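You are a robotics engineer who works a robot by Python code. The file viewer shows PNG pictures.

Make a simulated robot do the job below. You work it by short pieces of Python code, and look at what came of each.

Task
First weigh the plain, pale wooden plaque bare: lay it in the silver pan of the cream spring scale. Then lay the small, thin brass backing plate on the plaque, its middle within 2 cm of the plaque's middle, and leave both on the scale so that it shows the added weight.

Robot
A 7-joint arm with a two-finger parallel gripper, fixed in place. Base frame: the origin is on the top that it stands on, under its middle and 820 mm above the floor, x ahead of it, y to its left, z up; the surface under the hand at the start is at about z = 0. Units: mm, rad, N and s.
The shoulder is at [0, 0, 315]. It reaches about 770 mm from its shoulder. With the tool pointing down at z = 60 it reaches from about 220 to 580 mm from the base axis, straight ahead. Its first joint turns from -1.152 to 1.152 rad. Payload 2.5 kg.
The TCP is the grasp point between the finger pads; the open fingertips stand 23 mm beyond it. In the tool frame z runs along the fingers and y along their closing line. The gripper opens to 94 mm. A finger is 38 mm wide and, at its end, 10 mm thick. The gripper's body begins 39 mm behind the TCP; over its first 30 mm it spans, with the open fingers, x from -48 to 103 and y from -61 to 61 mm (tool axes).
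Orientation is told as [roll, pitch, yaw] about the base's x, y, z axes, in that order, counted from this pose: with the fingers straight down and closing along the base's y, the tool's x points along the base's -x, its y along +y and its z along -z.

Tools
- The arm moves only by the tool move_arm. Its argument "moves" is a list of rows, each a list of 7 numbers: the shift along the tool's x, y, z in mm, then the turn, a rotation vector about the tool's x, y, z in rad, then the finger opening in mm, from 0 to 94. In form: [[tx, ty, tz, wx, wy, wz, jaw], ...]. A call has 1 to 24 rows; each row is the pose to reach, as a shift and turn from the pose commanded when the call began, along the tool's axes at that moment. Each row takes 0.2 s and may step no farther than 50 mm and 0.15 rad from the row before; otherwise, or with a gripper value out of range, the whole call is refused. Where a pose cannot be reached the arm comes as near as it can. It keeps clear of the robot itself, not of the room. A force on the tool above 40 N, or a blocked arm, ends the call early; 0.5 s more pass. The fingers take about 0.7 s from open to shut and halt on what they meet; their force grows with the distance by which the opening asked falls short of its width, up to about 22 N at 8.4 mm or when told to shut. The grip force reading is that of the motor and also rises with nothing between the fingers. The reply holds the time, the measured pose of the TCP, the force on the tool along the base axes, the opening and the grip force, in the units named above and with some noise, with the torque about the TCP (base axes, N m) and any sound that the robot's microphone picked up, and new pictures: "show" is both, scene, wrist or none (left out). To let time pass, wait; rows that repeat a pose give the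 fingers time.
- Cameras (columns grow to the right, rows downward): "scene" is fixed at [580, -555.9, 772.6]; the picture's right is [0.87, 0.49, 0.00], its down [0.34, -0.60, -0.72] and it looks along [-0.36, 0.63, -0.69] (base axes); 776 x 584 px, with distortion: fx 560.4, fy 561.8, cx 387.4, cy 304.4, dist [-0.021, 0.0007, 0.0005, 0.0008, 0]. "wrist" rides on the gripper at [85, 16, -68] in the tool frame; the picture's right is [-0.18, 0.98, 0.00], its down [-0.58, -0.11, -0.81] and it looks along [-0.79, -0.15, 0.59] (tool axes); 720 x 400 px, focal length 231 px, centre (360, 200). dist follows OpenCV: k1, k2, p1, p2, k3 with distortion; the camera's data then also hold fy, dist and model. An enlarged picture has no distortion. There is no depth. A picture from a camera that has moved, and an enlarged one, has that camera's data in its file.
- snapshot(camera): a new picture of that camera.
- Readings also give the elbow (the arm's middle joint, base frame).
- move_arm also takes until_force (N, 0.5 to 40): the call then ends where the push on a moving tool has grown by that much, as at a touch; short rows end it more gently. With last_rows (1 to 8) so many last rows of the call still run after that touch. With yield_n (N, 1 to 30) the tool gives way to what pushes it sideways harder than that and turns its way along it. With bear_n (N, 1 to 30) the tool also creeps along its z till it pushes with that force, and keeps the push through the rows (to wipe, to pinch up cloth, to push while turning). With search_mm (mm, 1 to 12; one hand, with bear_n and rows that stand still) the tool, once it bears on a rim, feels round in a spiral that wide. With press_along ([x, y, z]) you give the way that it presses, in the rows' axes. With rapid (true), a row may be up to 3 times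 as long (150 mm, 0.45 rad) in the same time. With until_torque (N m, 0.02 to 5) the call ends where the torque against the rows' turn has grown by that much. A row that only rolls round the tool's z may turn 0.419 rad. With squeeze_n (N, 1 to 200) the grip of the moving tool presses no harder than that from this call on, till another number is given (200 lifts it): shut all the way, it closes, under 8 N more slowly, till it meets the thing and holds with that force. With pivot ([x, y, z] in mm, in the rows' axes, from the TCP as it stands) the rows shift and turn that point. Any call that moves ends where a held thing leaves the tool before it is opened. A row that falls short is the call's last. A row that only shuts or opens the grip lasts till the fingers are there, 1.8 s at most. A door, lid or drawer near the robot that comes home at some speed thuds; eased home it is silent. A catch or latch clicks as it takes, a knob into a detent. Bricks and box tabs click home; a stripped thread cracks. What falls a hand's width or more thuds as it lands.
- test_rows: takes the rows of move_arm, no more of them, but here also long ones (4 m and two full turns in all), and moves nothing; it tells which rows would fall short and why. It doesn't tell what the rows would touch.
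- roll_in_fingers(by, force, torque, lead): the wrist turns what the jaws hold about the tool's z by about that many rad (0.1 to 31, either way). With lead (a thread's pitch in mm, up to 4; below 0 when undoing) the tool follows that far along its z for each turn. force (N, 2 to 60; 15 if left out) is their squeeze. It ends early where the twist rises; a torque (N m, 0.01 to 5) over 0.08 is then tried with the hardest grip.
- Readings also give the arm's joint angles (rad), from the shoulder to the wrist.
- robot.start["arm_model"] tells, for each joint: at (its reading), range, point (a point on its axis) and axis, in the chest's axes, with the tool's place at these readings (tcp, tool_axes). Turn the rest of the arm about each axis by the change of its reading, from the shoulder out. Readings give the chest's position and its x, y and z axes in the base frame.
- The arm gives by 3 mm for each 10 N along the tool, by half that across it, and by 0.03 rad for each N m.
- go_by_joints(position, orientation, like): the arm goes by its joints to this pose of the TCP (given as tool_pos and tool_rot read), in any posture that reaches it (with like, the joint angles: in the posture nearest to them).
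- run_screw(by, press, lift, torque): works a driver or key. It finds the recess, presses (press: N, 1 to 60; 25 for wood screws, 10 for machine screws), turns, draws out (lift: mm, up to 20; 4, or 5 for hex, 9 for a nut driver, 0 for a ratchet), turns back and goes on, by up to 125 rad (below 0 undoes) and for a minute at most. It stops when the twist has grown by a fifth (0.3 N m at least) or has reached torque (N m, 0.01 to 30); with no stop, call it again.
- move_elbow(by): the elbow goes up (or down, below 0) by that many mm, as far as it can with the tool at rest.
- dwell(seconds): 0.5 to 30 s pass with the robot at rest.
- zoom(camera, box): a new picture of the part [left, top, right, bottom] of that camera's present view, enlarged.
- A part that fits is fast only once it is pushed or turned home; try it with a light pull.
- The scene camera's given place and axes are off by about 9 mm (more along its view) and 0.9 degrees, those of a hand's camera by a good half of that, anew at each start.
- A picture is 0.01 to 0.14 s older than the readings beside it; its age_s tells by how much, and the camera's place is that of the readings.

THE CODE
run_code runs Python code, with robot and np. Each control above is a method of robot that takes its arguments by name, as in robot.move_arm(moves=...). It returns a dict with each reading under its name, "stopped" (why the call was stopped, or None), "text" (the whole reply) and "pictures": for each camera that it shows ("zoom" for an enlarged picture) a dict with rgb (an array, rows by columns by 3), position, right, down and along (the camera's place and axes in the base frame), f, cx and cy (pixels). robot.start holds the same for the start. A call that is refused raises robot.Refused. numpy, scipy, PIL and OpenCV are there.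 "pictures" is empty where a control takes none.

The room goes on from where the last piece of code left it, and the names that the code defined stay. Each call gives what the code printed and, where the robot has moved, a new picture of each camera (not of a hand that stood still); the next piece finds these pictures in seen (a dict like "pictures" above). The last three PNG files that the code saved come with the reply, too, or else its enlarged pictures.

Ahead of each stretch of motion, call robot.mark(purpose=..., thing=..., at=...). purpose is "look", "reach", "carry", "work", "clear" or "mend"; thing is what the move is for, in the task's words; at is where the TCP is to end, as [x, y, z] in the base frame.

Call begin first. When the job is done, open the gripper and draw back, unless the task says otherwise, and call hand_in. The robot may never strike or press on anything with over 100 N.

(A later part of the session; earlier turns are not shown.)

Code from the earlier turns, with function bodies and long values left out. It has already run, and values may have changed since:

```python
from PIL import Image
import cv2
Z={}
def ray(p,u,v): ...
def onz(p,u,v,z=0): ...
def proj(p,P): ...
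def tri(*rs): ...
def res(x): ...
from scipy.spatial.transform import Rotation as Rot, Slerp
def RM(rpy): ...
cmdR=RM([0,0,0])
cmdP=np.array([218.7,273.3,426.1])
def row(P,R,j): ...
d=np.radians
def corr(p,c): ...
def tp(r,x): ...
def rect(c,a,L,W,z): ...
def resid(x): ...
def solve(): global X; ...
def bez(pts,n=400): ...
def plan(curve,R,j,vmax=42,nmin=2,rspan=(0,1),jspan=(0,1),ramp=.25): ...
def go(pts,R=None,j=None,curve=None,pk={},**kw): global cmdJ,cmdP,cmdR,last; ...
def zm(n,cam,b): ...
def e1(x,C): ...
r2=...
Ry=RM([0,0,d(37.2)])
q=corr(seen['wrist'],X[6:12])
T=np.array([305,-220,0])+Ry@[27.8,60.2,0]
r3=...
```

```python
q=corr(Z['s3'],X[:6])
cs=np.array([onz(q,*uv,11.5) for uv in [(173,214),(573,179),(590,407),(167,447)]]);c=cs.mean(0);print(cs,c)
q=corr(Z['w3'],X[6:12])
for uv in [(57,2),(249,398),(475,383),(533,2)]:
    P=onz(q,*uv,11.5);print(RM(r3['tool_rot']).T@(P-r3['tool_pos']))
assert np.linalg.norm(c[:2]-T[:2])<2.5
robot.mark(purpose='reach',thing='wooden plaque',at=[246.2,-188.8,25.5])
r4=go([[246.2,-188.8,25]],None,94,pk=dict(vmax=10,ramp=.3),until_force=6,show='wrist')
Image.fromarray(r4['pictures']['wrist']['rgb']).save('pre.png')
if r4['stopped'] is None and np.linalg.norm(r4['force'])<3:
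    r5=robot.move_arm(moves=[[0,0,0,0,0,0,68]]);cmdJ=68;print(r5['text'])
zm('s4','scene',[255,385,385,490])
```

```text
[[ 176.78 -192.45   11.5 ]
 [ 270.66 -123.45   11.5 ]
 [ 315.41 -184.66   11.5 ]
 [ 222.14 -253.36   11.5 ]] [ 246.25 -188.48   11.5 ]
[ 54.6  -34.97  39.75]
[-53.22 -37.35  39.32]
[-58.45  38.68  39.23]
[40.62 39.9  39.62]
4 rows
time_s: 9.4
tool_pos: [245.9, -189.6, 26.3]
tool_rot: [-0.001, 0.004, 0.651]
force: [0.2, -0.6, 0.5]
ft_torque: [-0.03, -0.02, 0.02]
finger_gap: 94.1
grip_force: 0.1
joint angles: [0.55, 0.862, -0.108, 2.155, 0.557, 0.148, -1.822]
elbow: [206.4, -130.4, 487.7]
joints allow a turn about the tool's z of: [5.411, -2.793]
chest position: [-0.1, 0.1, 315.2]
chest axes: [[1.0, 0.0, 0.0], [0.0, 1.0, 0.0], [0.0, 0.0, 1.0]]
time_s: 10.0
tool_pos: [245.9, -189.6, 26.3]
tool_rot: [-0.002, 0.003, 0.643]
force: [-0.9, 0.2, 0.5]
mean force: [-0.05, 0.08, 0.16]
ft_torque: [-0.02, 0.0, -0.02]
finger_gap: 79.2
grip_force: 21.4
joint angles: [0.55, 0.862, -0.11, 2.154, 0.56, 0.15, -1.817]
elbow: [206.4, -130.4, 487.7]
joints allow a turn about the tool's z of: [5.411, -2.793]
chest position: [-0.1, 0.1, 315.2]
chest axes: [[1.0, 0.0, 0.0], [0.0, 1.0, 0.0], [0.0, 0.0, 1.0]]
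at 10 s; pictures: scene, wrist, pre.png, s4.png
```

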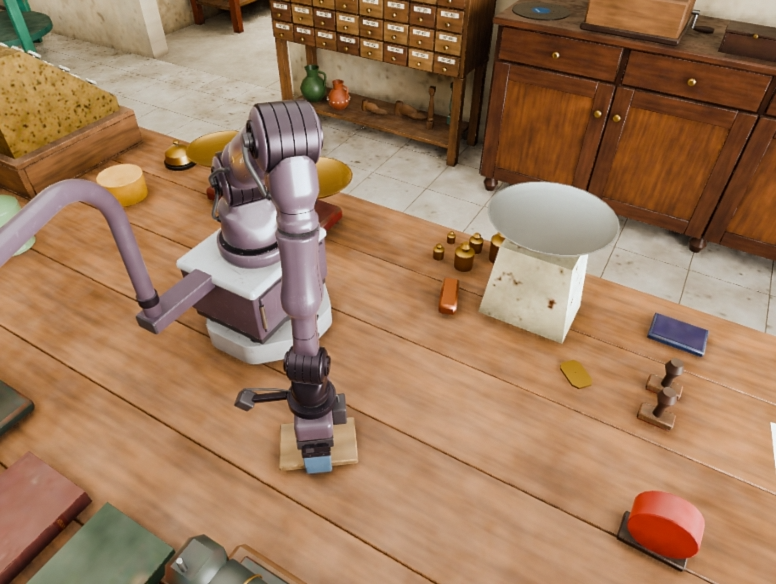

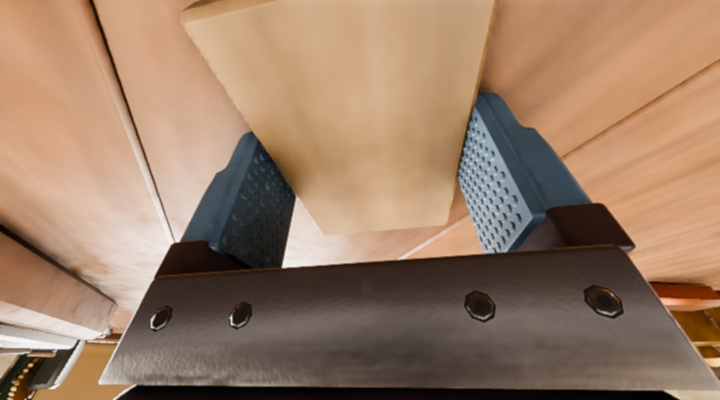

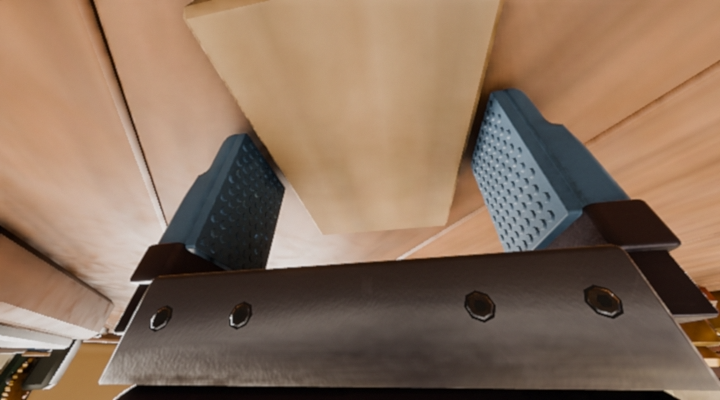

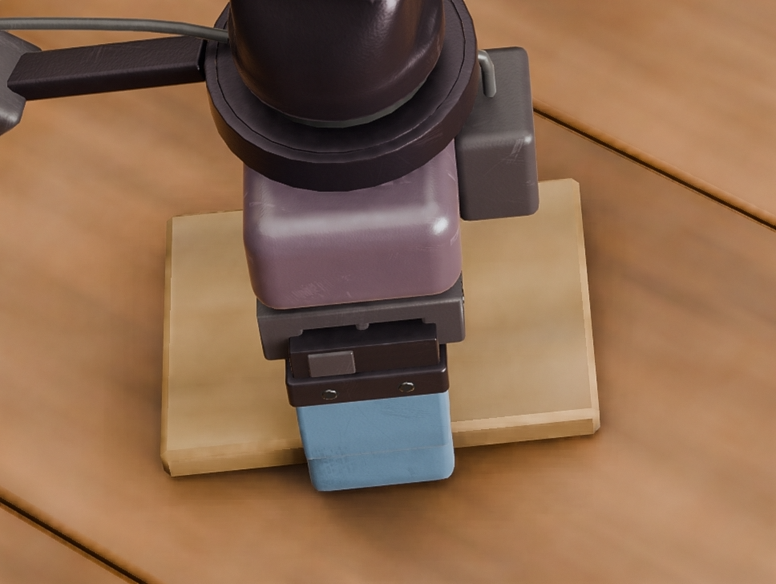

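```python
pts=[[246.2,-188.8,190],[320,-80,370],[429.8,279.5,400],[429.8,279.5,250]]
c=bez([cmdP]+pts);dd=np.linalg.norm(c[:,:2]-[429.8,279.5],axis=1)
m=(dd<200)&(dd>30);print(c[m,2].min(),c[:,2].max())
assert c[m,2].min()>280
print(robot.test_rows(moves=plan(c,cmdR,68,vmax=42))['text'])
robot.mark(purpose='carry',thing='wooden plaque',at=[429.8,279.5,222])
r6=go(pts,None,68,pk=dict(vmax=42),show='both')
zm('s5','scene',[455,120,645,290]);zm('w5','wrist',[100,0,620,290])
```

```text
308.4977097433903 337.13252063920794
every row is in reach
23 rows
time_s: 14.9
tool_pos: [430.1, 279.4, 249.5]
tool_rot: [-0.002, 0.003, 0.643]
force: [0.3, -0.1, 0.1]
ft_torque: [0.0, 0.03, 0.02]
finger_gap: 79.2
grip_force: 21.9
joint angles: [-0.717, 0.773, -0.243, 1.213, 0.18, 1.18, -0.169]
elbow: [175.0, 148.3, 512.4]
joints allow a turn about the tool's z of: [3.491, -3.142]
chest position: [-0.1, 0.1, 315.2]
chest axes: [[1.0, 0.0, 0.0], [0.0, 1.0, 0.0], [0.0, 0.0, 1.0]]
at 15 s; pictures: scene, wrist, s5.png, w5.png
```

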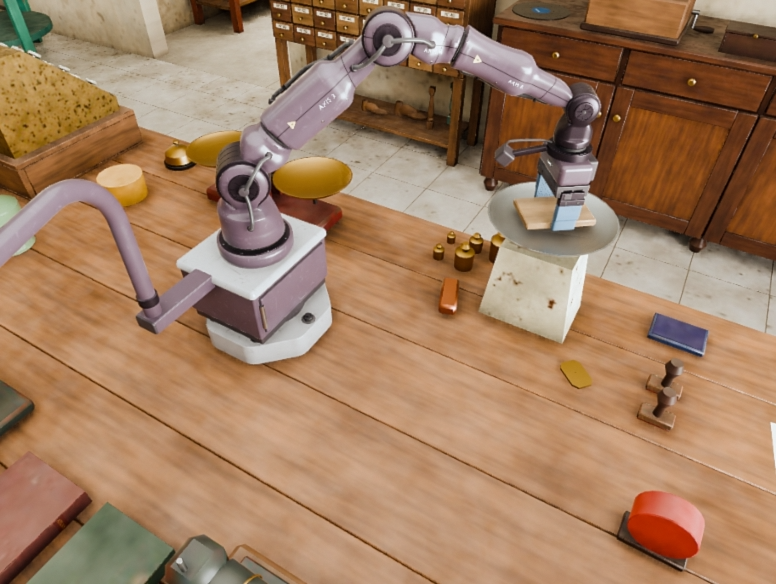

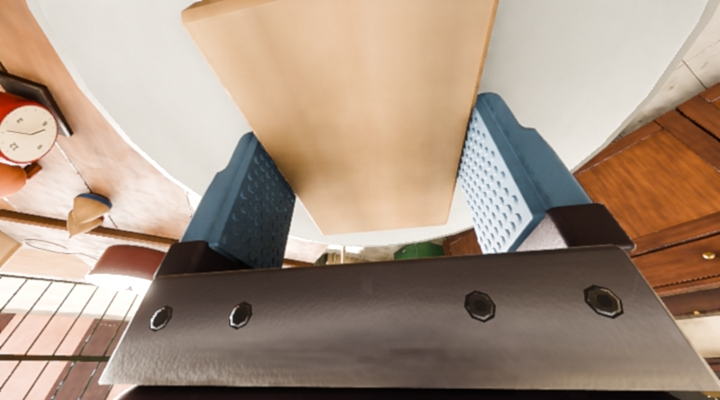

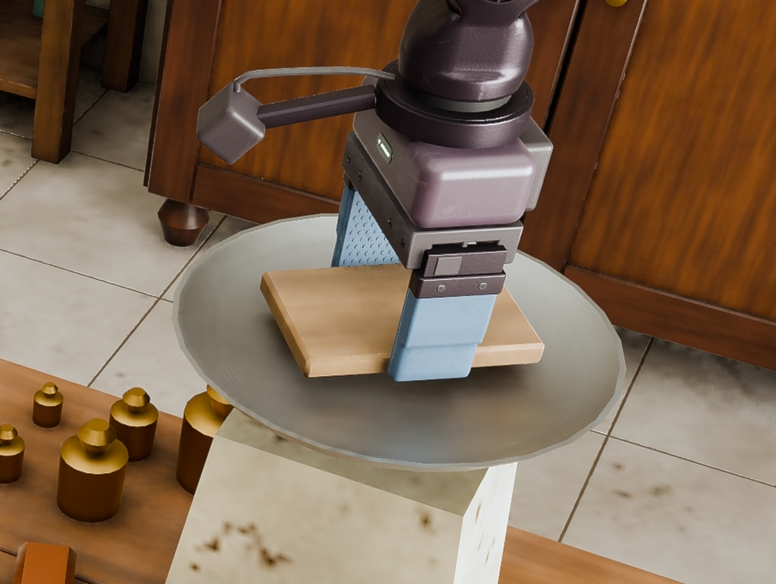

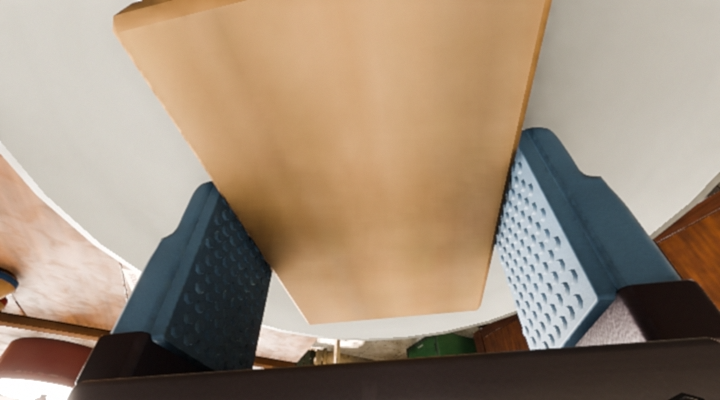

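```python
q=corr(seen['wrist'],X[6:12])
for uv in [(27,2),(56,60),(126,141),(185,189),(400,244),(460,233),(610,143),(676,67),(716,5)]:
    P=onz(q,*uv,221);print(P,np.linalg.norm(P[:2]-X[18:20]))
r7=go([[429.8,279.5,205]],None,68,pk=dict(vmax=3.2,ramp=.08),until_force=2,show='both')
zm('s6','scene',[455,120,645,290])
```

```text
[429.8 169.1 221. ] 110.39386170558048
[447.3  168.62 221.  ] 112.24106214208965
[480.57 179.93 221.  ] 111.75554631773669
[509.78 200.72 221.  ] 112.253290648726
[514.8  355.31 221.  ] 113.90245523622619
[477.92 385.63 221.  ] 116.53706253198713
[381.98 381.78 221.  ] 112.91216742407036
[354.78 361.57 221.  ] 111.1907529389527
[342.74 347.76 221.  ] 110.63135616671327
16 rows
time_s: 16.8
tool_pos: [430.4, 279.6, 238.1]
tool_rot: [-0.004, 0.003, 0.643]
force: [-0.1, 0.8, 0.1]
ft_torque: [-0.01, -0.01, -0.01]
finger_gap: 79.2
grip_force: 22.3
joint angles: [-0.716, 0.787, -0.237, 1.225, 0.18, 1.152, -0.171]
elbow: [180.3, 144.0, 507.9]
joints allow a turn about the tool's z of: [3.491, -3.316]
chest position: [-0.1, 0.1, 315.2]
chest axes: [[1.0, 0.0, 0.0], [0.0, 1.0, 0.0], [0.0, 0.0, 1.0]]
stopped in row 7: the force on the tool changed by as much as was asked; the commanded pose now lies on the row's line, as far along as the tool got
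at 17 s; pictures: scene, wrist, s6.png
```

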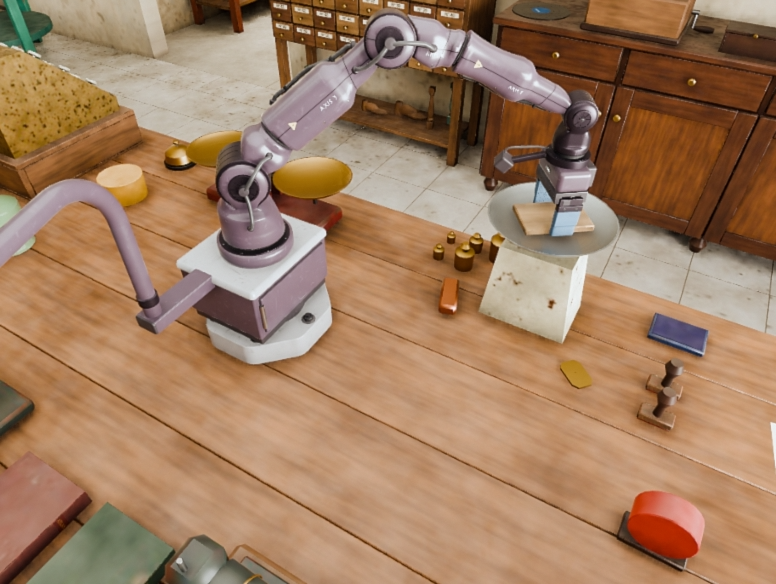

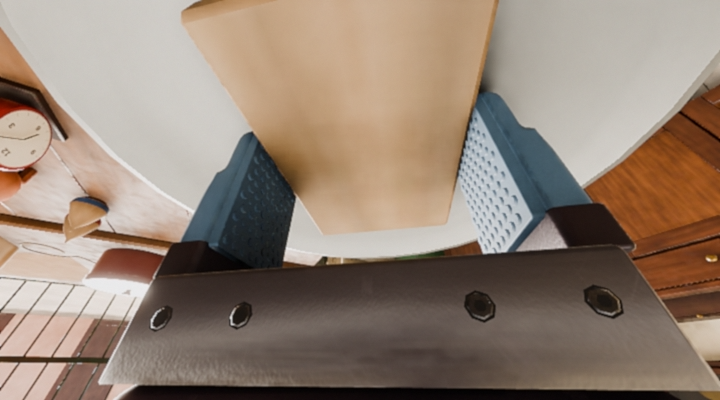

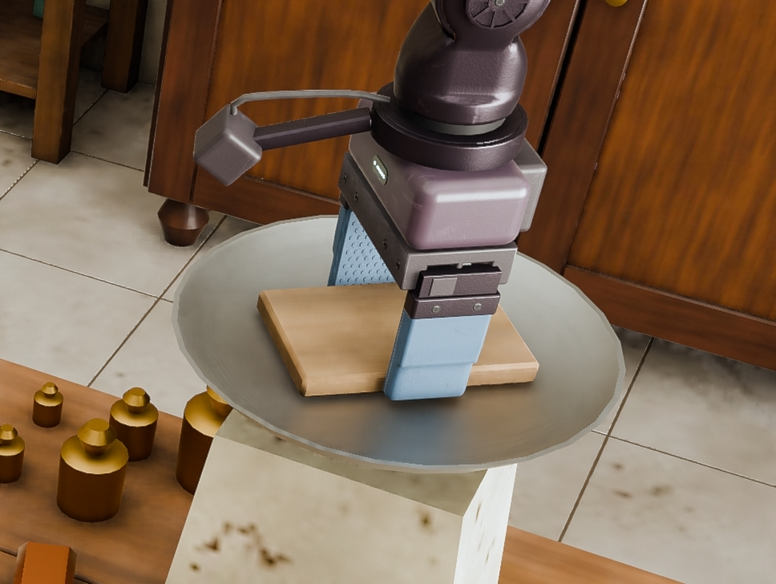

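```python
def shift(a,b,box):
    l,t,r_,bo=box
    A=cv2.cvtColor(a['rgb'],cv2.COLOR_RGB2GRAY).astype(np.float32)[t:bo,l:r_];B=cv2.cvtColor(b['rgb'],cv2.COLOR_RGB2GRAY).astype(np.float32)[t:bo,l:r_]
    from scipy.ndimage import shift as sh
    ds=np.arange(-6,6.01,.1);e=[np.corrcoef(sh(A,(k,0),order=1)[7:-7].ravel(),B[7:-7].ravel())[0,1] for k in ds]
    return ds[int(np.argmax(e))],max(e)
print(shift(Z['s5'],Z['s6'],(260,200,325,245)),shift(Z['s5'],Z['s6'],(545,425,590,470)),shift(Z['s5'],Z['s6'],(50,410,140,530)))
zm('s6b','scene',[500,190,610,260])
```

```text
(np.float64(1.4999999999999734), np.float64(0.9975813389124404)) (np.float64(1.299999999999974), np.float64(0.9958787888097055)) (np.float64(-2.1316282072803006e-14), np.float64(0.9996807353293474))
at 17 s; pictures: s6b.png
```

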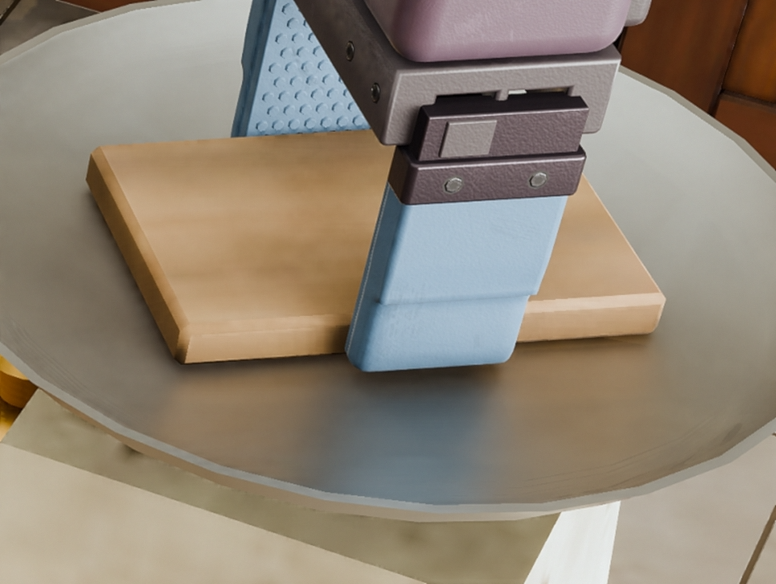

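```python
cmdP=np.array([429.8,279.5,238.3])
robot.mark(purpose='clear',thing='wooden plaque',at=[429.8,279.5,283])
rows=[row(cmdP,cmdR,92)]+[row(cmdP+[0,0,h],cmdR,92) for h in (2,9,22,36,45)]
r8=robot.move_arm(moves=rows,show='both');print(r8['text'])
cmdP=cmdP+[0,0,45];cmdJ=92
zm('s7','scene',[455,120,645,290]);zm('arm','scene',[350,0,630,210]);zm('plate2','scene',[535,340,620,410])
print(shift(Z['s5'],Z['s7'],(260,200,325,245)),shift(Z['s5'],Z['s7'],(545,425,590,470)))
```

```text
time_s: 18.7
tool_pos: [430.2, 278.9, 283.8]
tool_rot: [-0.004, 0.003, 0.643]
force: [0.4, 0.0, -0.1]
ft_torque: [0.0, 0.01, 0.01]
finger_gap: 92.2
grip_force: 0.1
joint angles: [-0.71, 0.738, -0.241, 1.155, 0.164, 1.271, -0.161]
elbow: [174.4, 138.3, 518.8]
joints allow a turn about the tool's z of: [3.491, -3.142]
chest position: [-0.1, 0.1, 315.2]
chest axes: [[1.0, 0.0, 0.0], [0.0, 1.0, 0.0], [0.0, 0.0, 1.0]]
(np.float64(0.5999999999999766), np.float64(0.9973602638118669)) (np.float64(0.4999999999999769), np.float64(0.996514671171621))
at 19 s; pictures: scene, wrist, s7.png, arm.png, plate2.png
```

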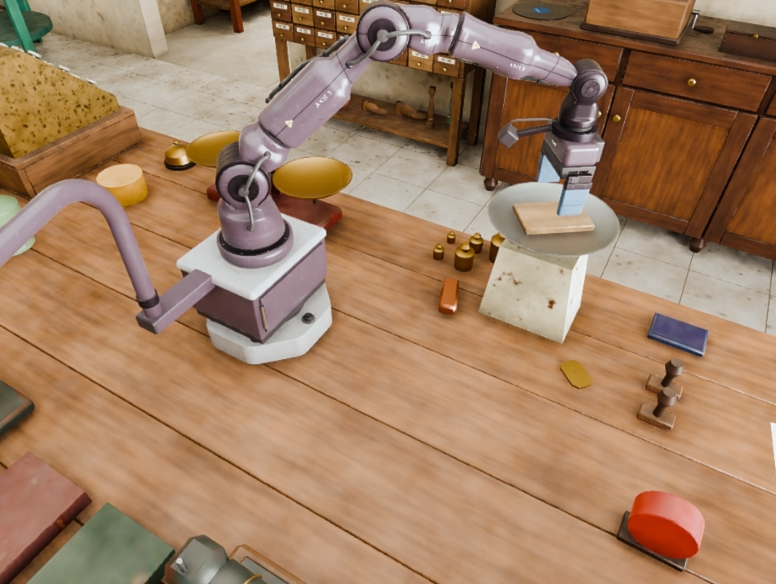

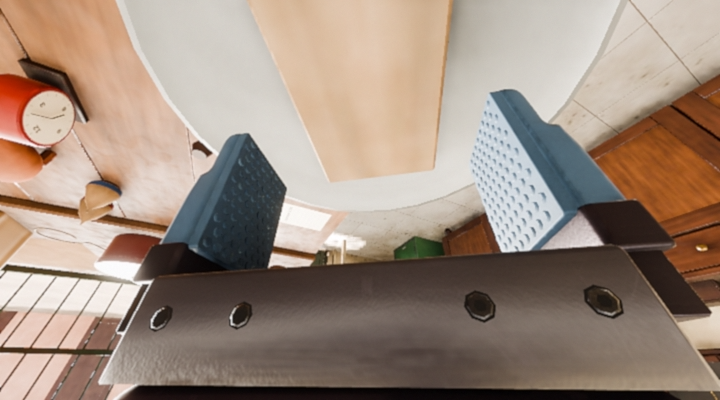

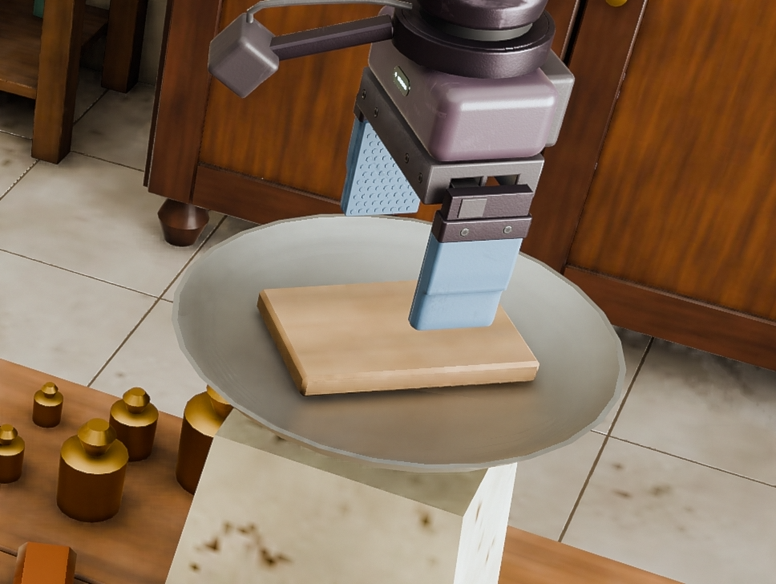

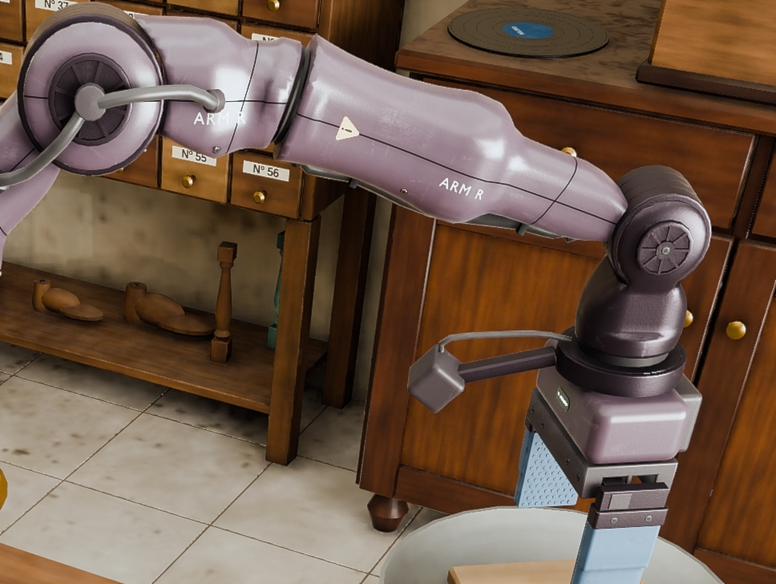

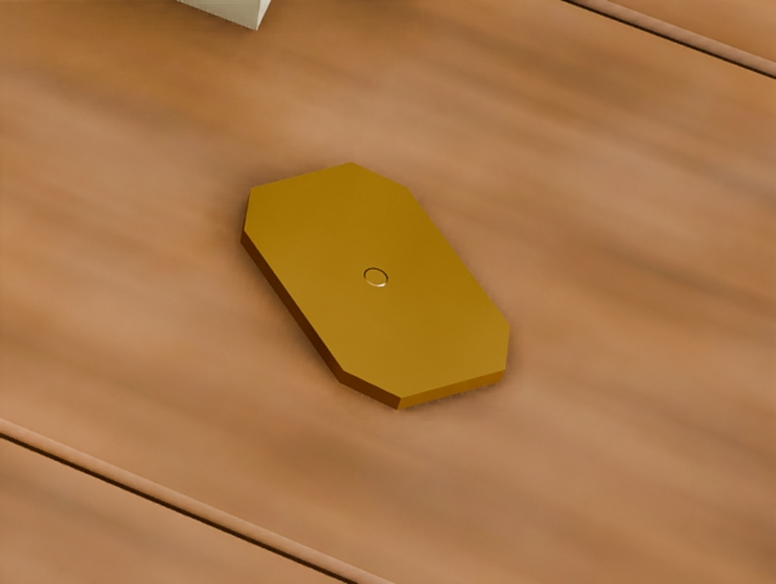

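```python
q=corr(Z['s7'],X[:6]);qw=corr(seen['wrist'],X[6:12])
for uv in [(267,290),(305,368),(533,360)]:print(onz(q,*uv,224))
for uv in [(331,181),(433,169)]:print('w',onz(qw,*uv,224))
print(tri(ray(q,533,360),ray(qw,331,181)))
print([proj(q,tp(r8,[x,-56,23])) for x in (19,-19)])
q=corr(Z['plate2'],X[:6])
O=np.array([onz(q,*uv,3.5) for uv in [(251,187),(352,162),(406,187),(510,325),(505,370),(401,398),(343,371),(244,230)]]);print(O,O.mean(0))
v=O[3]-O[2]+O[6]-O[7];print(np.degrees(np.arctan2(v[1],v[0])),np.linalg.norm(O[0]+O[1]-O[4]-O[5])/2,np.linalg.norm(O[2]+O[3]-O[6]-O[7])/2)
for z in (0,.5,1,-.5):print(z,onz(q,399,409,z),O[5])
q=corr(Z['scale'],X[:6])
for uv in [(167,451),(424,547),(481,428)]: print('scale',onz(q,*uv,0))
for z in (150,165,180):print(z,onz(q,456,323,z),onz(q,234,253,z))
def armclear(P,R,sw=0):
    Wr=np.array(P)-R[:,2]*171;S=np.array([0,0,315.]);u=Wr-S;L=np.linalg.norm(u);u/=L
    h=np.sqrt(max(301.2**2-L*L/4,0));n=np.array([0,0,1.])-u*u[2];n/=np.linalg.norm(n);l=np.cross(n,u)
    n=n*np.cos(sw)+l*np.sin(sw);E=S+u*L/2+n*h
    a=(E+27*n)-Wr;a/=np.linalg.norm(a)
    ss=np.arange(0,250,3.);rad=np.interp(ss,[0,25,30,65,85,250],[35,35,21,23,32,33])
    Q=Wr+ss[:,None]*a
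    th=np.linspace(0,2*np.pi,360);rim=np.c_[430+112.5*np.cos(th),280.5+112.5*np.sin(th),np.full(360,221)]
    D=np.linalg.norm(Q[:,None]-rim,axis=2).min(1)-rad
    t=(rim-P)@R
    def box(lo,hi):return np.linalg.norm(np.maximum(0,np.maximum(np.array(lo)-t,t-np.array(hi))),axis=1).min()
    return np.array([L,D.min(),box([-25,-64,-110],[25,64,23]),box([-48,-36,-171],[36,36,-39]),box([0,-10,-125],[110,40,-50])])
for sw in (-.2,0,.15,.3):
  for lean in (0,3,6):
    R=RM([0,0,d(47.5)])@Rot.from_rotvec([0,d(-lean),0]).as_matrix()
    print(sw,lean,R[:,2],armclear([558,160,24],R,sw))
for P,y in (([558,160,23],47.5),([562,154,23],137.5)):
  print(robot.test_rows(moves=[row([500,110,290],RM([0,0,d((y+37)/2)]),76),row([540,120,100],RM([0,0,d(y)]),76),row(P,RM([0,0,d(y)]),76)])['text'])
```

```text
[361.93 277.17 224.  ]
[402.38 222.06 224.  ]
[496.98 285.6  224.  ]
w [499.15 284.42 224.  ]
w [454.45 344.79 224.  ]
(array([497.28, 283.79, 225.41]), [np.float64(0.21903228091798554), np.float64(0.21903228091788138)])
[array([413.76, 332.11]), array([491.95, 327.19])]
[[528.15 170.44   3.5 ]
 [545.01 188.57   3.5 ]
 [557.24 187.48   3.5 ]
 [587.12 160.87   3.5 ]
 [589.47 148.38   3.5 ]
 [572.75 130.09   3.5 ]
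 [560.23 130.96   3.5 ]
 [530.56 157.85   3.5 ]] [558.82 159.33   3.5 ]
-41.93650607095347 60.03533098266187 40.04651713051829
0 [573.17 130.16   0.  ] [572.75 130.09   3.5 ]
0.5 [573.17 129.71   0.5 ] [572.75 130.09   3.5 ]
1 [573.18 129.27   1.  ] [572.75 130.09   3.5 ]
-0.5 [573.16 130.6   -0.5 ] [572.75 130.09   3.5 ]
scale [345.6  218.85  -0.  ]
scale [514.89 220.95   0.  ]
scale [514.96 343.29   0.  ]
150 [491.36 246.89 150.  ] [358.81 243.37 150.  ]
165 [493.56 227.56 165.  ] [364.19 224.12 165.  ]
180 [495.75 208.22 180.  ] [369.56 204.87 180.  ]
-0.2 0 [ 0.  0. -1.] [592.76  13.5   87.    37.69  75.68]
-0.2 3 [ 0.04  0.04 -1.  ] [585.36  19.25  85.84  37.32  75.92]
-0.2 6 [ 0.07  0.08 -0.99] [578.11  24.44  84.99  36.43  76.59]
0 0 [ 0.  0. -1.] [592.76   9.32  87.    37.69  75.68]
0 3 [ 0.04  0.04 -1.  ] [585.36  14.37  85.84  37.32  75.92]
0 6 [ 0.07  0.08 -0.99] [578.11  19.03  84.99  36.43  76.59]
0.15 0 [ 0.  0. -1.] [592.76   6.02  87.    37.69  75.68]
0.15 3 [ 0.04  0.04 -1.  ] [585.36  10.46  85.84  37.32  75.92]
0.15 6 [ 0.07  0.08 -0.99] [578.11  14.73  84.99  36.43  76.59]
0.3 0 [ 0.  0. -1.] [592.76   2.63  87.    37.69  75.68]
0.3 3 [ 0.04  0.04 -1.  ] [585.36   6.41  85.84  37.32  75.92]
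0.3 6 [ 0.07  0.08 -0.99] [578.11  10.17  84.99  36.43  76.59]
every row is in reach
every row is in reach
at 19 s; pictures: scene, wrist
```

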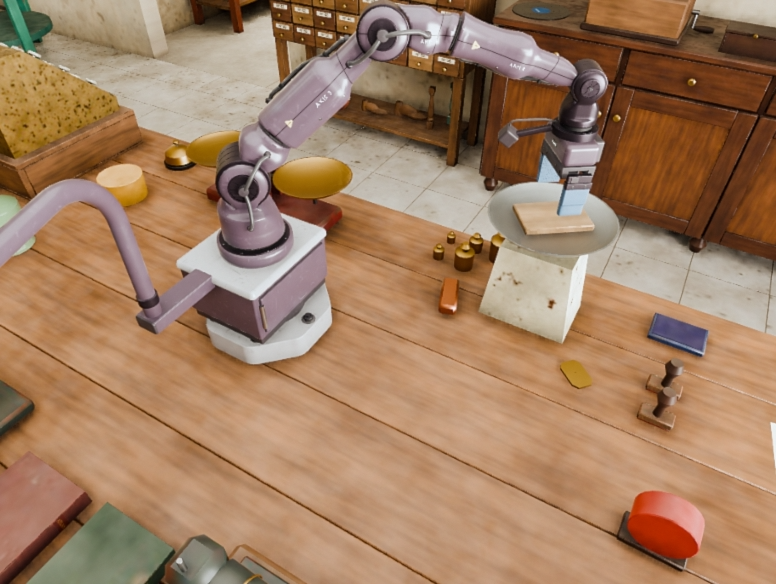

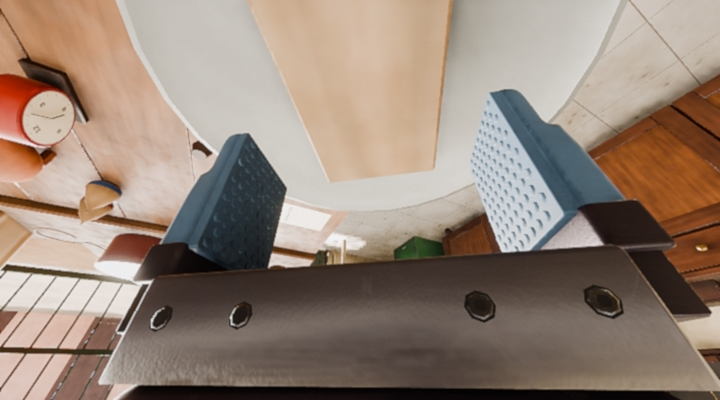

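```python
PL=O.mean(0);yawp=48.0
Lean=Rot.from_rotvec([0,d(-2),0]).as_matrix()
Rg=RM([0,0,d(yawp)])@Lean
ux=np.array([np.cos(d(yawp)),np.sin(d(yawp)),0])
G=np.r_[PL[:2],23.7]-ux*6.8;print(G)
body=np.array([[x0_+(x1-x0_)*t, y0+(y1-y0)*t,160*t] for t in np.linspace(0,1,33) for s in np.linspace(0,1,30) for (x0_,x1,y0,y1) in (((345+170*s),(362+132*s),220,230),(515,494,220+123*s,230+103*s))])
def bodyclear(P,R):
    t=(body-P)@R
    def box(lo,hi):return np.linalg.norm(np.maximum(0,np.maximum(np.array(lo)-t,t-np.array(hi))),axis=1).min()
    return min(box([-25,-64,-110],[25,64,23]),box([-48,-36,-171],[36,36,-39]),box([0,-10,-125],[110,40,-50]))
def check(rows):
    for w in rows:
        P=cmdP+cmdR@w[:3];R=cmdR@Rot.from_rotvec(w[3:6]).as_matrix()
        print(P,armclear(P,R,.15),round(bodyclear(P,R)))
ptsA=[[455,190,310],[505,50,320],[515,55,150],[G[0]-8,G[1]-20,95],[G[0],G[1],52]]
rows=plan(bez([cmdP]+ptsA),Rg,76,vmax=34,ramp=.3);check(rows);print(robot.test_rows(moves=rows)['text'])
print(armclear(G,Rg,.15),bodyclear(G,Rg))
```

```text
[554.27 154.28  23.7 ]
[430.61 276.63 284.14] [530.61 221.67  56.6  114.53 113.11] 101
[433.1  268.01 286.51] [528.71 221.61  52.55 115.17 115.4 ] 103
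[437.42 253.54 289.91] [525.85 219.31  48.51 113.35 118.68] 107
[443.78 233.13 293.37] [522.42 216.35  49.25 112.1  122.  ] 110
[452.47 206.73 295.15] [518.92 212.62  50.98 112.91 123.67] 112
[463.44 175.85 292.41] [516.04 207.41  48.19 110.09 120.95] 110
[475.26 146.21 282.73] [514.48 199.66  38.47 100.66 111.59] 102
[487.39 120.93 264.79] [514.39 187.5   20.84  84.11  96.17] 93
[499.15 103.29 239.14] [516.08 169.94   8.91  65.54  79.83] 84
[509.9   94.97 208.74] [519.89 147.87  20.92  51.05  65.06] 76
[519.57  95.25 176.82] [526.06 123.22  25.02  47.76  56.59] 71
[528.41 102.45 145.45] [534.68  97.75  23.16  47.29  53.63] 62
[536.63 114.78 116.07] [545.5   73.27  17.46  43.4   46.83] 48
[543.36 128.24  92.64] [556.32  53.74  20.79  38.47  39.19] 35
[548.45 139.94  75.12] [565.6   38.57  35.61  33.92  38.62] 24
[551.89 148.33  62.58] [572.44  28.55  47.71  30.63  43.68] 17
[553.73 152.93  54.73] [576.44  23.51  55.48  28.83  48.72] 14
[554.27 154.28  52.  ] [577.7   22.08  58.21  28.31  50.74] 13
every row is in reach
[582.88  13.02  86.5   38.26  76.61] 9.275701914987204
at 19 s; pictures: scene, wrist
```

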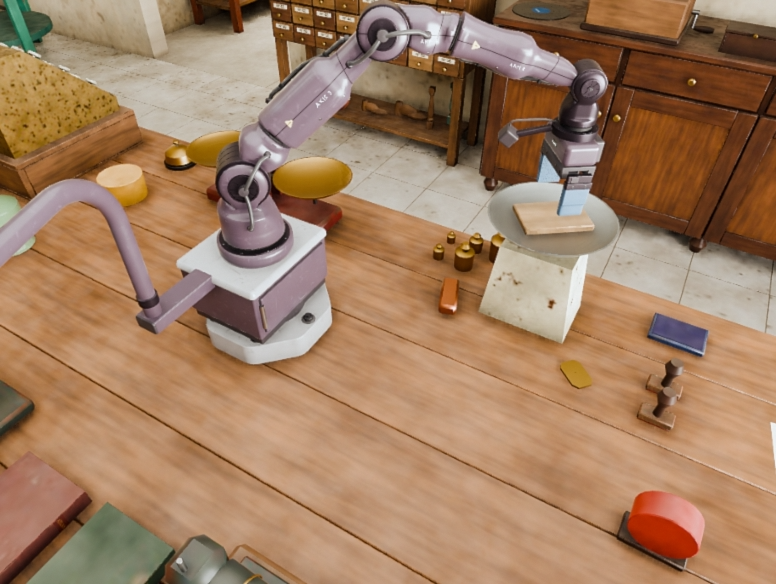

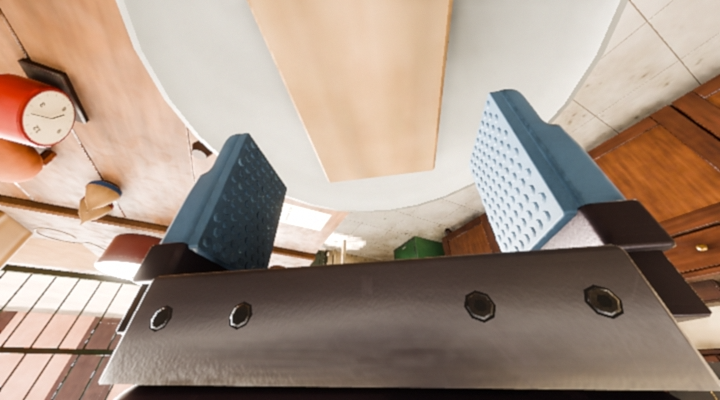

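```python
ptsA=[[458,180,315],[520,15,335],[525,50,150],[G[0]-5,G[1]-26,95],[G[0],G[1],50]]
rows=plan(bez([cmdP]+ptsA),Rg,76,vmax=34,ramp=.3)
mc=min(armclear(cmdP+cmdR@w[:3],cmdR@Rot.from_rotvec(w[3:6]).as_matrix(),.15)[1:].min() for w in rows);print(mc);assert mc>19
robot.mark(purpose='reach',thing='brass backing plate',at=[float(a) for a in G])
r9=go(ptsA,Rg,76,pk=dict(vmax=34,ramp=.3),show='both')
zm('s8','scene',[440,170,700,420]);zm('s8b','scene',[525,300,645,410]);zm('w8','wrist',[230,40,510,210])
```

```text
21.648440282308563
19 rows
time_s: 23.0
tool_pos: [554.8, 153.6, 49.6]
tool_rot: [-0.002, -0.033, 0.835]
force: [1.0, 0.3, 0.1]
ft_torque: [-0.02, 0.03, 0.0]
finger_gap: 77.3
grip_force: 0.0
joint angles: [-0.332, 1.37, -0.182, 0.744, 0.229, 1.014, -0.656]
elbow: [285.0, 94.8, 347.5]
joints allow a turn about the tool's z of: [3.84, -2.618]
chest position: [-0.1, 0.1, 315.2]
chest axes: [[1.0, 0.0, 0.0], [0.0, 1.0, 0.0], [0.0, 0.0, 1.0]]
at 23 s; pictures: scene, wrist, s8.png, s8b.png, w8.png
```

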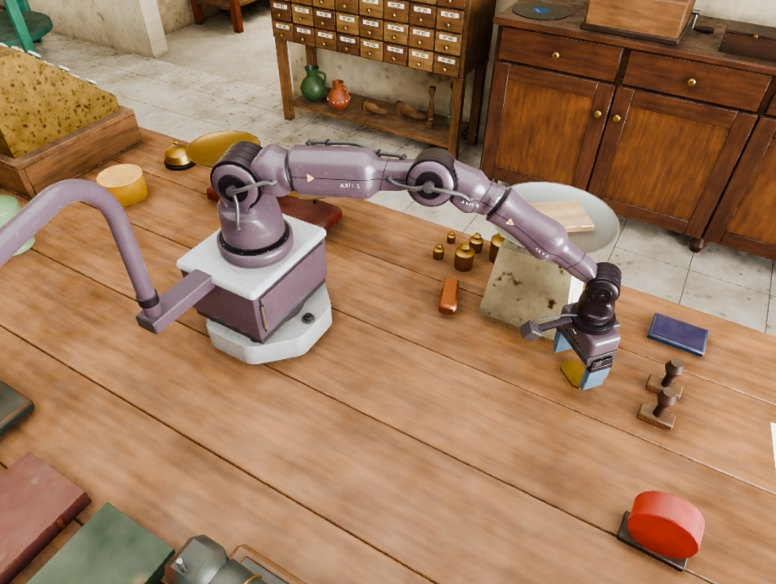

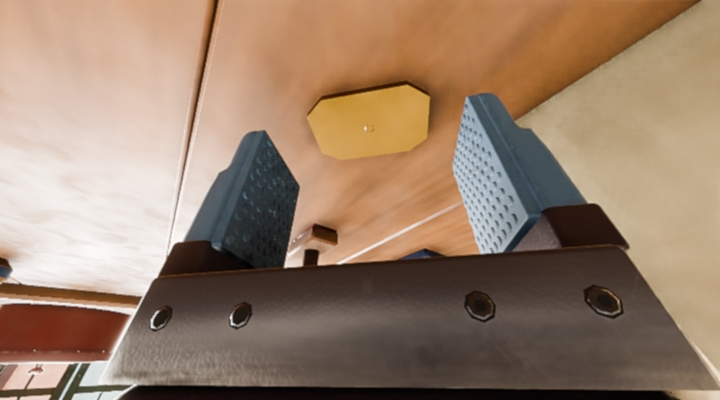

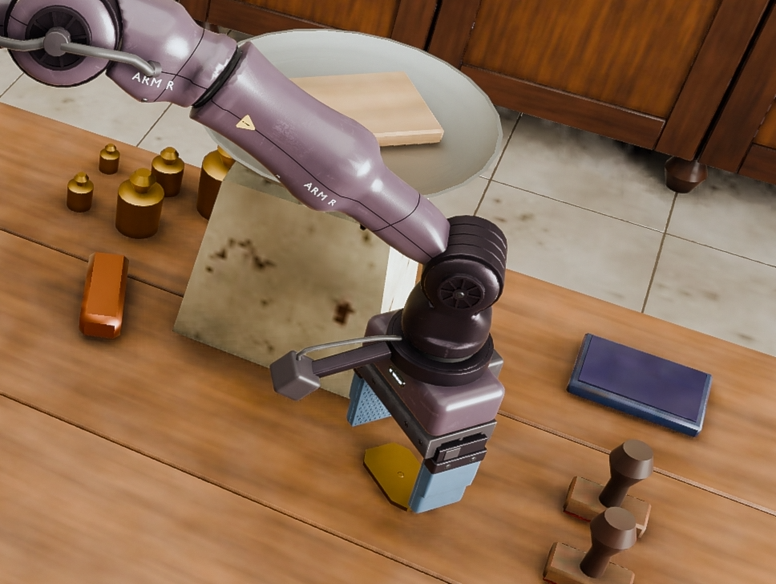

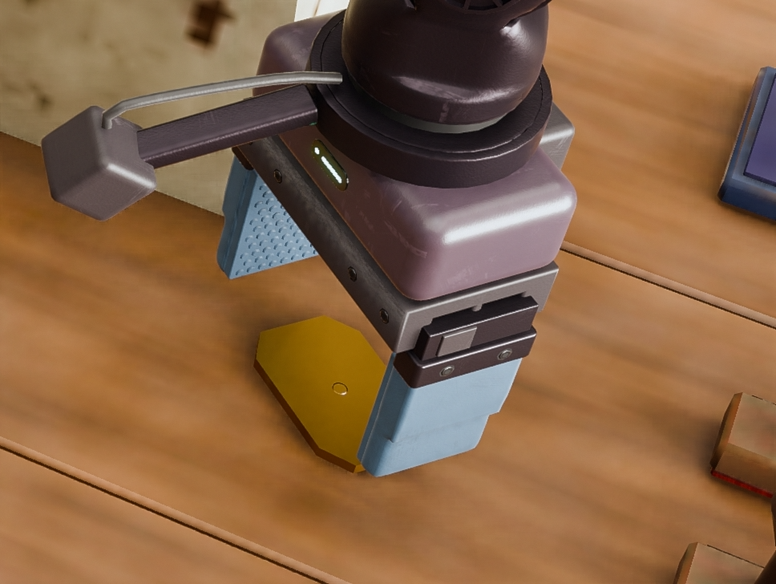

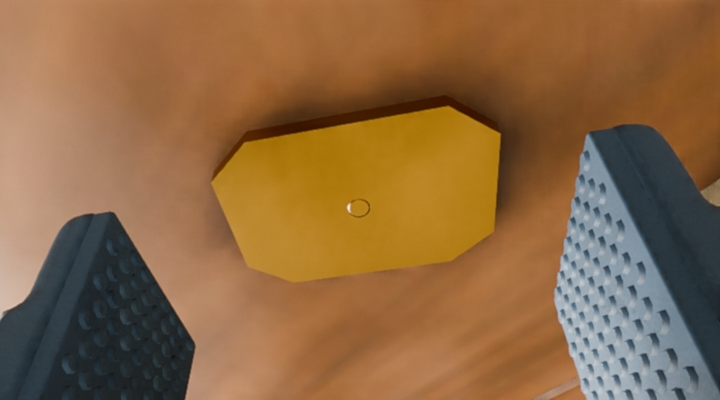

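```python
q=corr(Z['w8'],X[6:12])
Ow=np.array([onz(q,*uv,3.5) for uv in [(501,134),(494,232),(452,260),(294,282),(248,266),(212,182),(244,142),(448,106)]]);print(Ow,Ow.mean(0),onz(q,359,208,3.5))
v=Ow[3]-Ow[2]+Ow[6]-Ow[7];print(np.degrees(np.arctan2(v[1],v[0])),np.linalg.norm(Ow[0]+Ow[1]-Ow[4]-Ow[5])/2,np.linalg.norm(Ow[2]+Ow[3]-Ow[6]-Ow[7])/2)
print(tri(ray(q,359,208),ray(corr(Z['s8b'],X[:6]),340,389)))
print(armclear(G,Rg,.22))
print([proj(corr(Z['s8b'],X[:6]),tp(r9,x)) for x in ([19,38.6,23],[19,-48.6,23],[-19,-48.6,23])])
```

```text
[[528.99 170.18   3.5 ]
 [545.58 188.38   3.5 ]
 [557.43 187.16   3.5 ]
 [586.95 160.69   3.5 ]
 [589.11 148.57   3.5 ]
 [572.51 130.58   3.5 ]
 [560.43 131.44   3.5 ]
 [531.32 157.9    3.5 ]] [559.04 159.36   3.5 ] [559.09 159.34   3.5 ]
-42.079415966963616 58.9132223556411 39.343439764788805
(array([559.02, 159.24,   3.49]), [np.float64(0.10454196333409975), np.float64(0.10454196333410885)])
[582.88  11.06  86.5   38.26  76.61]
[array([229.76, 279.97]), array([371.08, 477.89]), array([476.34, 446.71])]
at 23 s; pictures: none, as the robot has not moved
```

```python
Gx=np.array([G[0]-.2,G[1]+.3])
rows=[row([*Gx,z],Rg,76) for z in (46,41,36,31.5,28,26,24.8,24,23.3,22.7,22.2)]
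r10=robot.move_arm(moves=rows,until_force=2.5,show='both');print(r10['text'])
cmdP=np.r_[Gx,r10['tool_pos'][2] if r10['stopped'] else 22.2]
zm('s9','scene',[440,170,700,420]);zm('s9b','scene',[535,335,625,410]);zm('w9','wrist',[230,60,510,230])
print(shift(Z['s8'],Z['s9'],(400,30,480,90)))
```

```text
time_s: 25.6
tool_pos: [552.7, 154.3, 23.7]
tool_rot: [-0.001, -0.033, 0.835]
force: [0.5, -0.6, 0.1]
ft_torque: [0.02, 0.02, 0.01]
finger_gap: 77.3
grip_force: 0.0
joint angles: [-0.328, 1.436, -0.176, 0.695, 0.227, 0.995, -0.651]
elbow: [282.8, 94.8, 330.2]
joints allow a turn about the tool's z of: [3.84, -2.618]
chest position: [-0.1, 0.1, 315.2]
chest axes: [[1.0, 0.0, 0.0], [0.0, 1.0, 0.0], [0.0, 0.0, 1.0]]
stopped in row 11: the force on the tool changed by as much as was asked; the commanded pose now lies on the row's line, as far along as the tool got
(np.float64(-2.1316282072803006e-14), np.float64(0.9998965169581648))
at 26 s; pictures: scene, wrist, s9.png, s9b.png, w9.png
```

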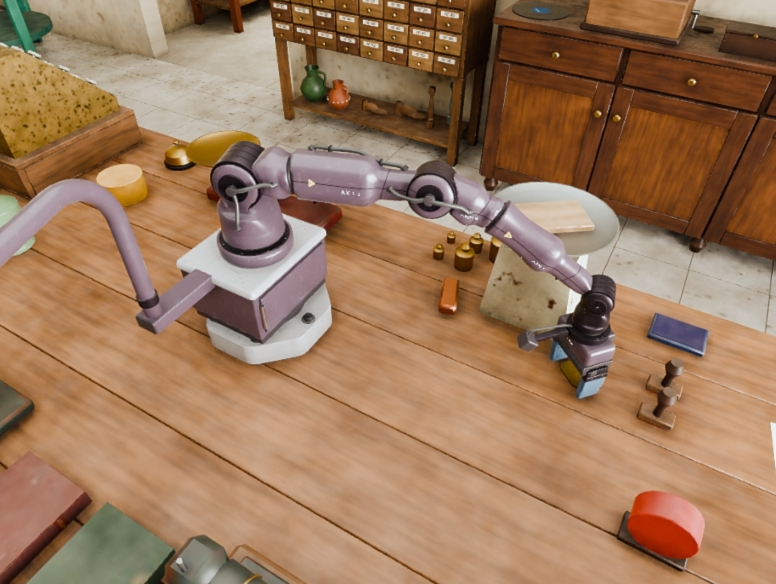

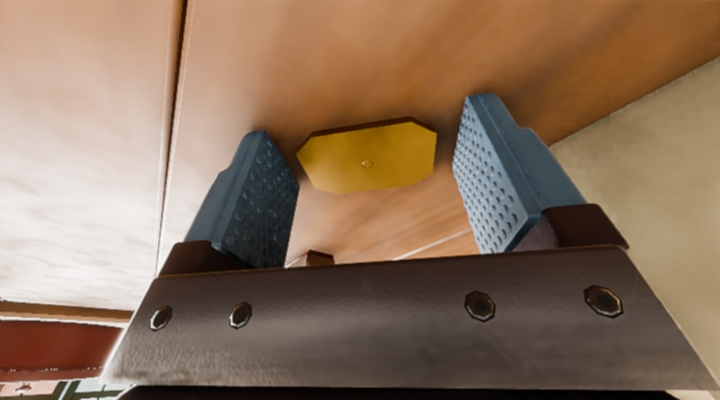

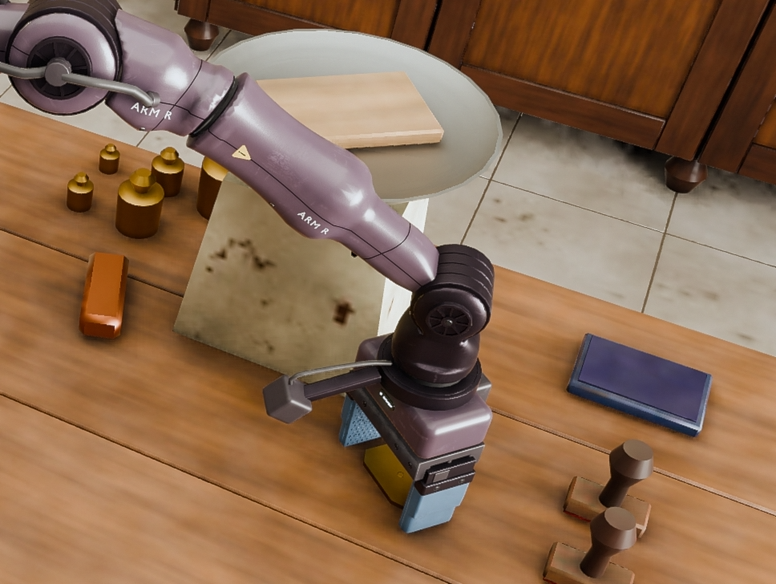

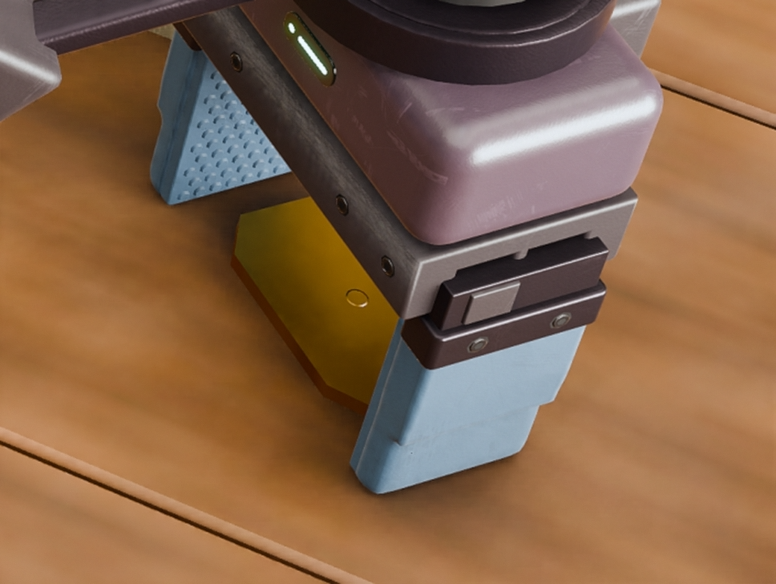

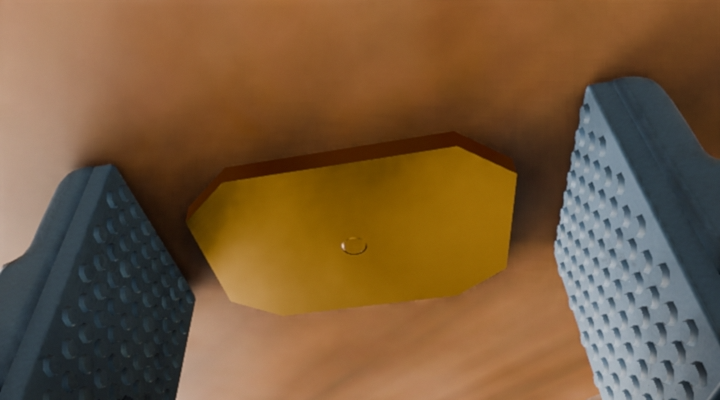

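```python
r11=robot.move_arm(moves=[[0,0,0,0,0,0,64],[0,0,0,0,0,0,54],[0,0,0,0,0,0,54]],show='both');cmdJ=54;print(r11['text'])
zm('s10','scene',[535,335,625,410]);zm('w10','wrist',[230,60,510,230])
```

```text
time_s: 26.8
tool_pos: [553.0, 153.8, 23.8]
tool_rot: [0.003, -0.032, 0.833]
force: [0.5, 0.7, 0.5]
mean force: [0.1, 0.07, 0.04]
ft_torque: [0.0, 0.0, 0.0]
finger_gap: 59.3
grip_force: 13.1
joint angles: [-0.326, 1.438, -0.175, 0.691, 0.229, 0.998, -0.653]
elbow: [292.0, 91.5, 327.5]
joints allow a turn about the tool's z of: [3.84, -2.618]
chest position: [-0.1, 0.1, 315.2]
chest axes: [[1.0, 0.0, 0.0], [0.0, 1.0, 0.0], [0.0, 0.0, 1.0]]
at 27 s; pictures: scene, wrist, s10.png, w10.png
```

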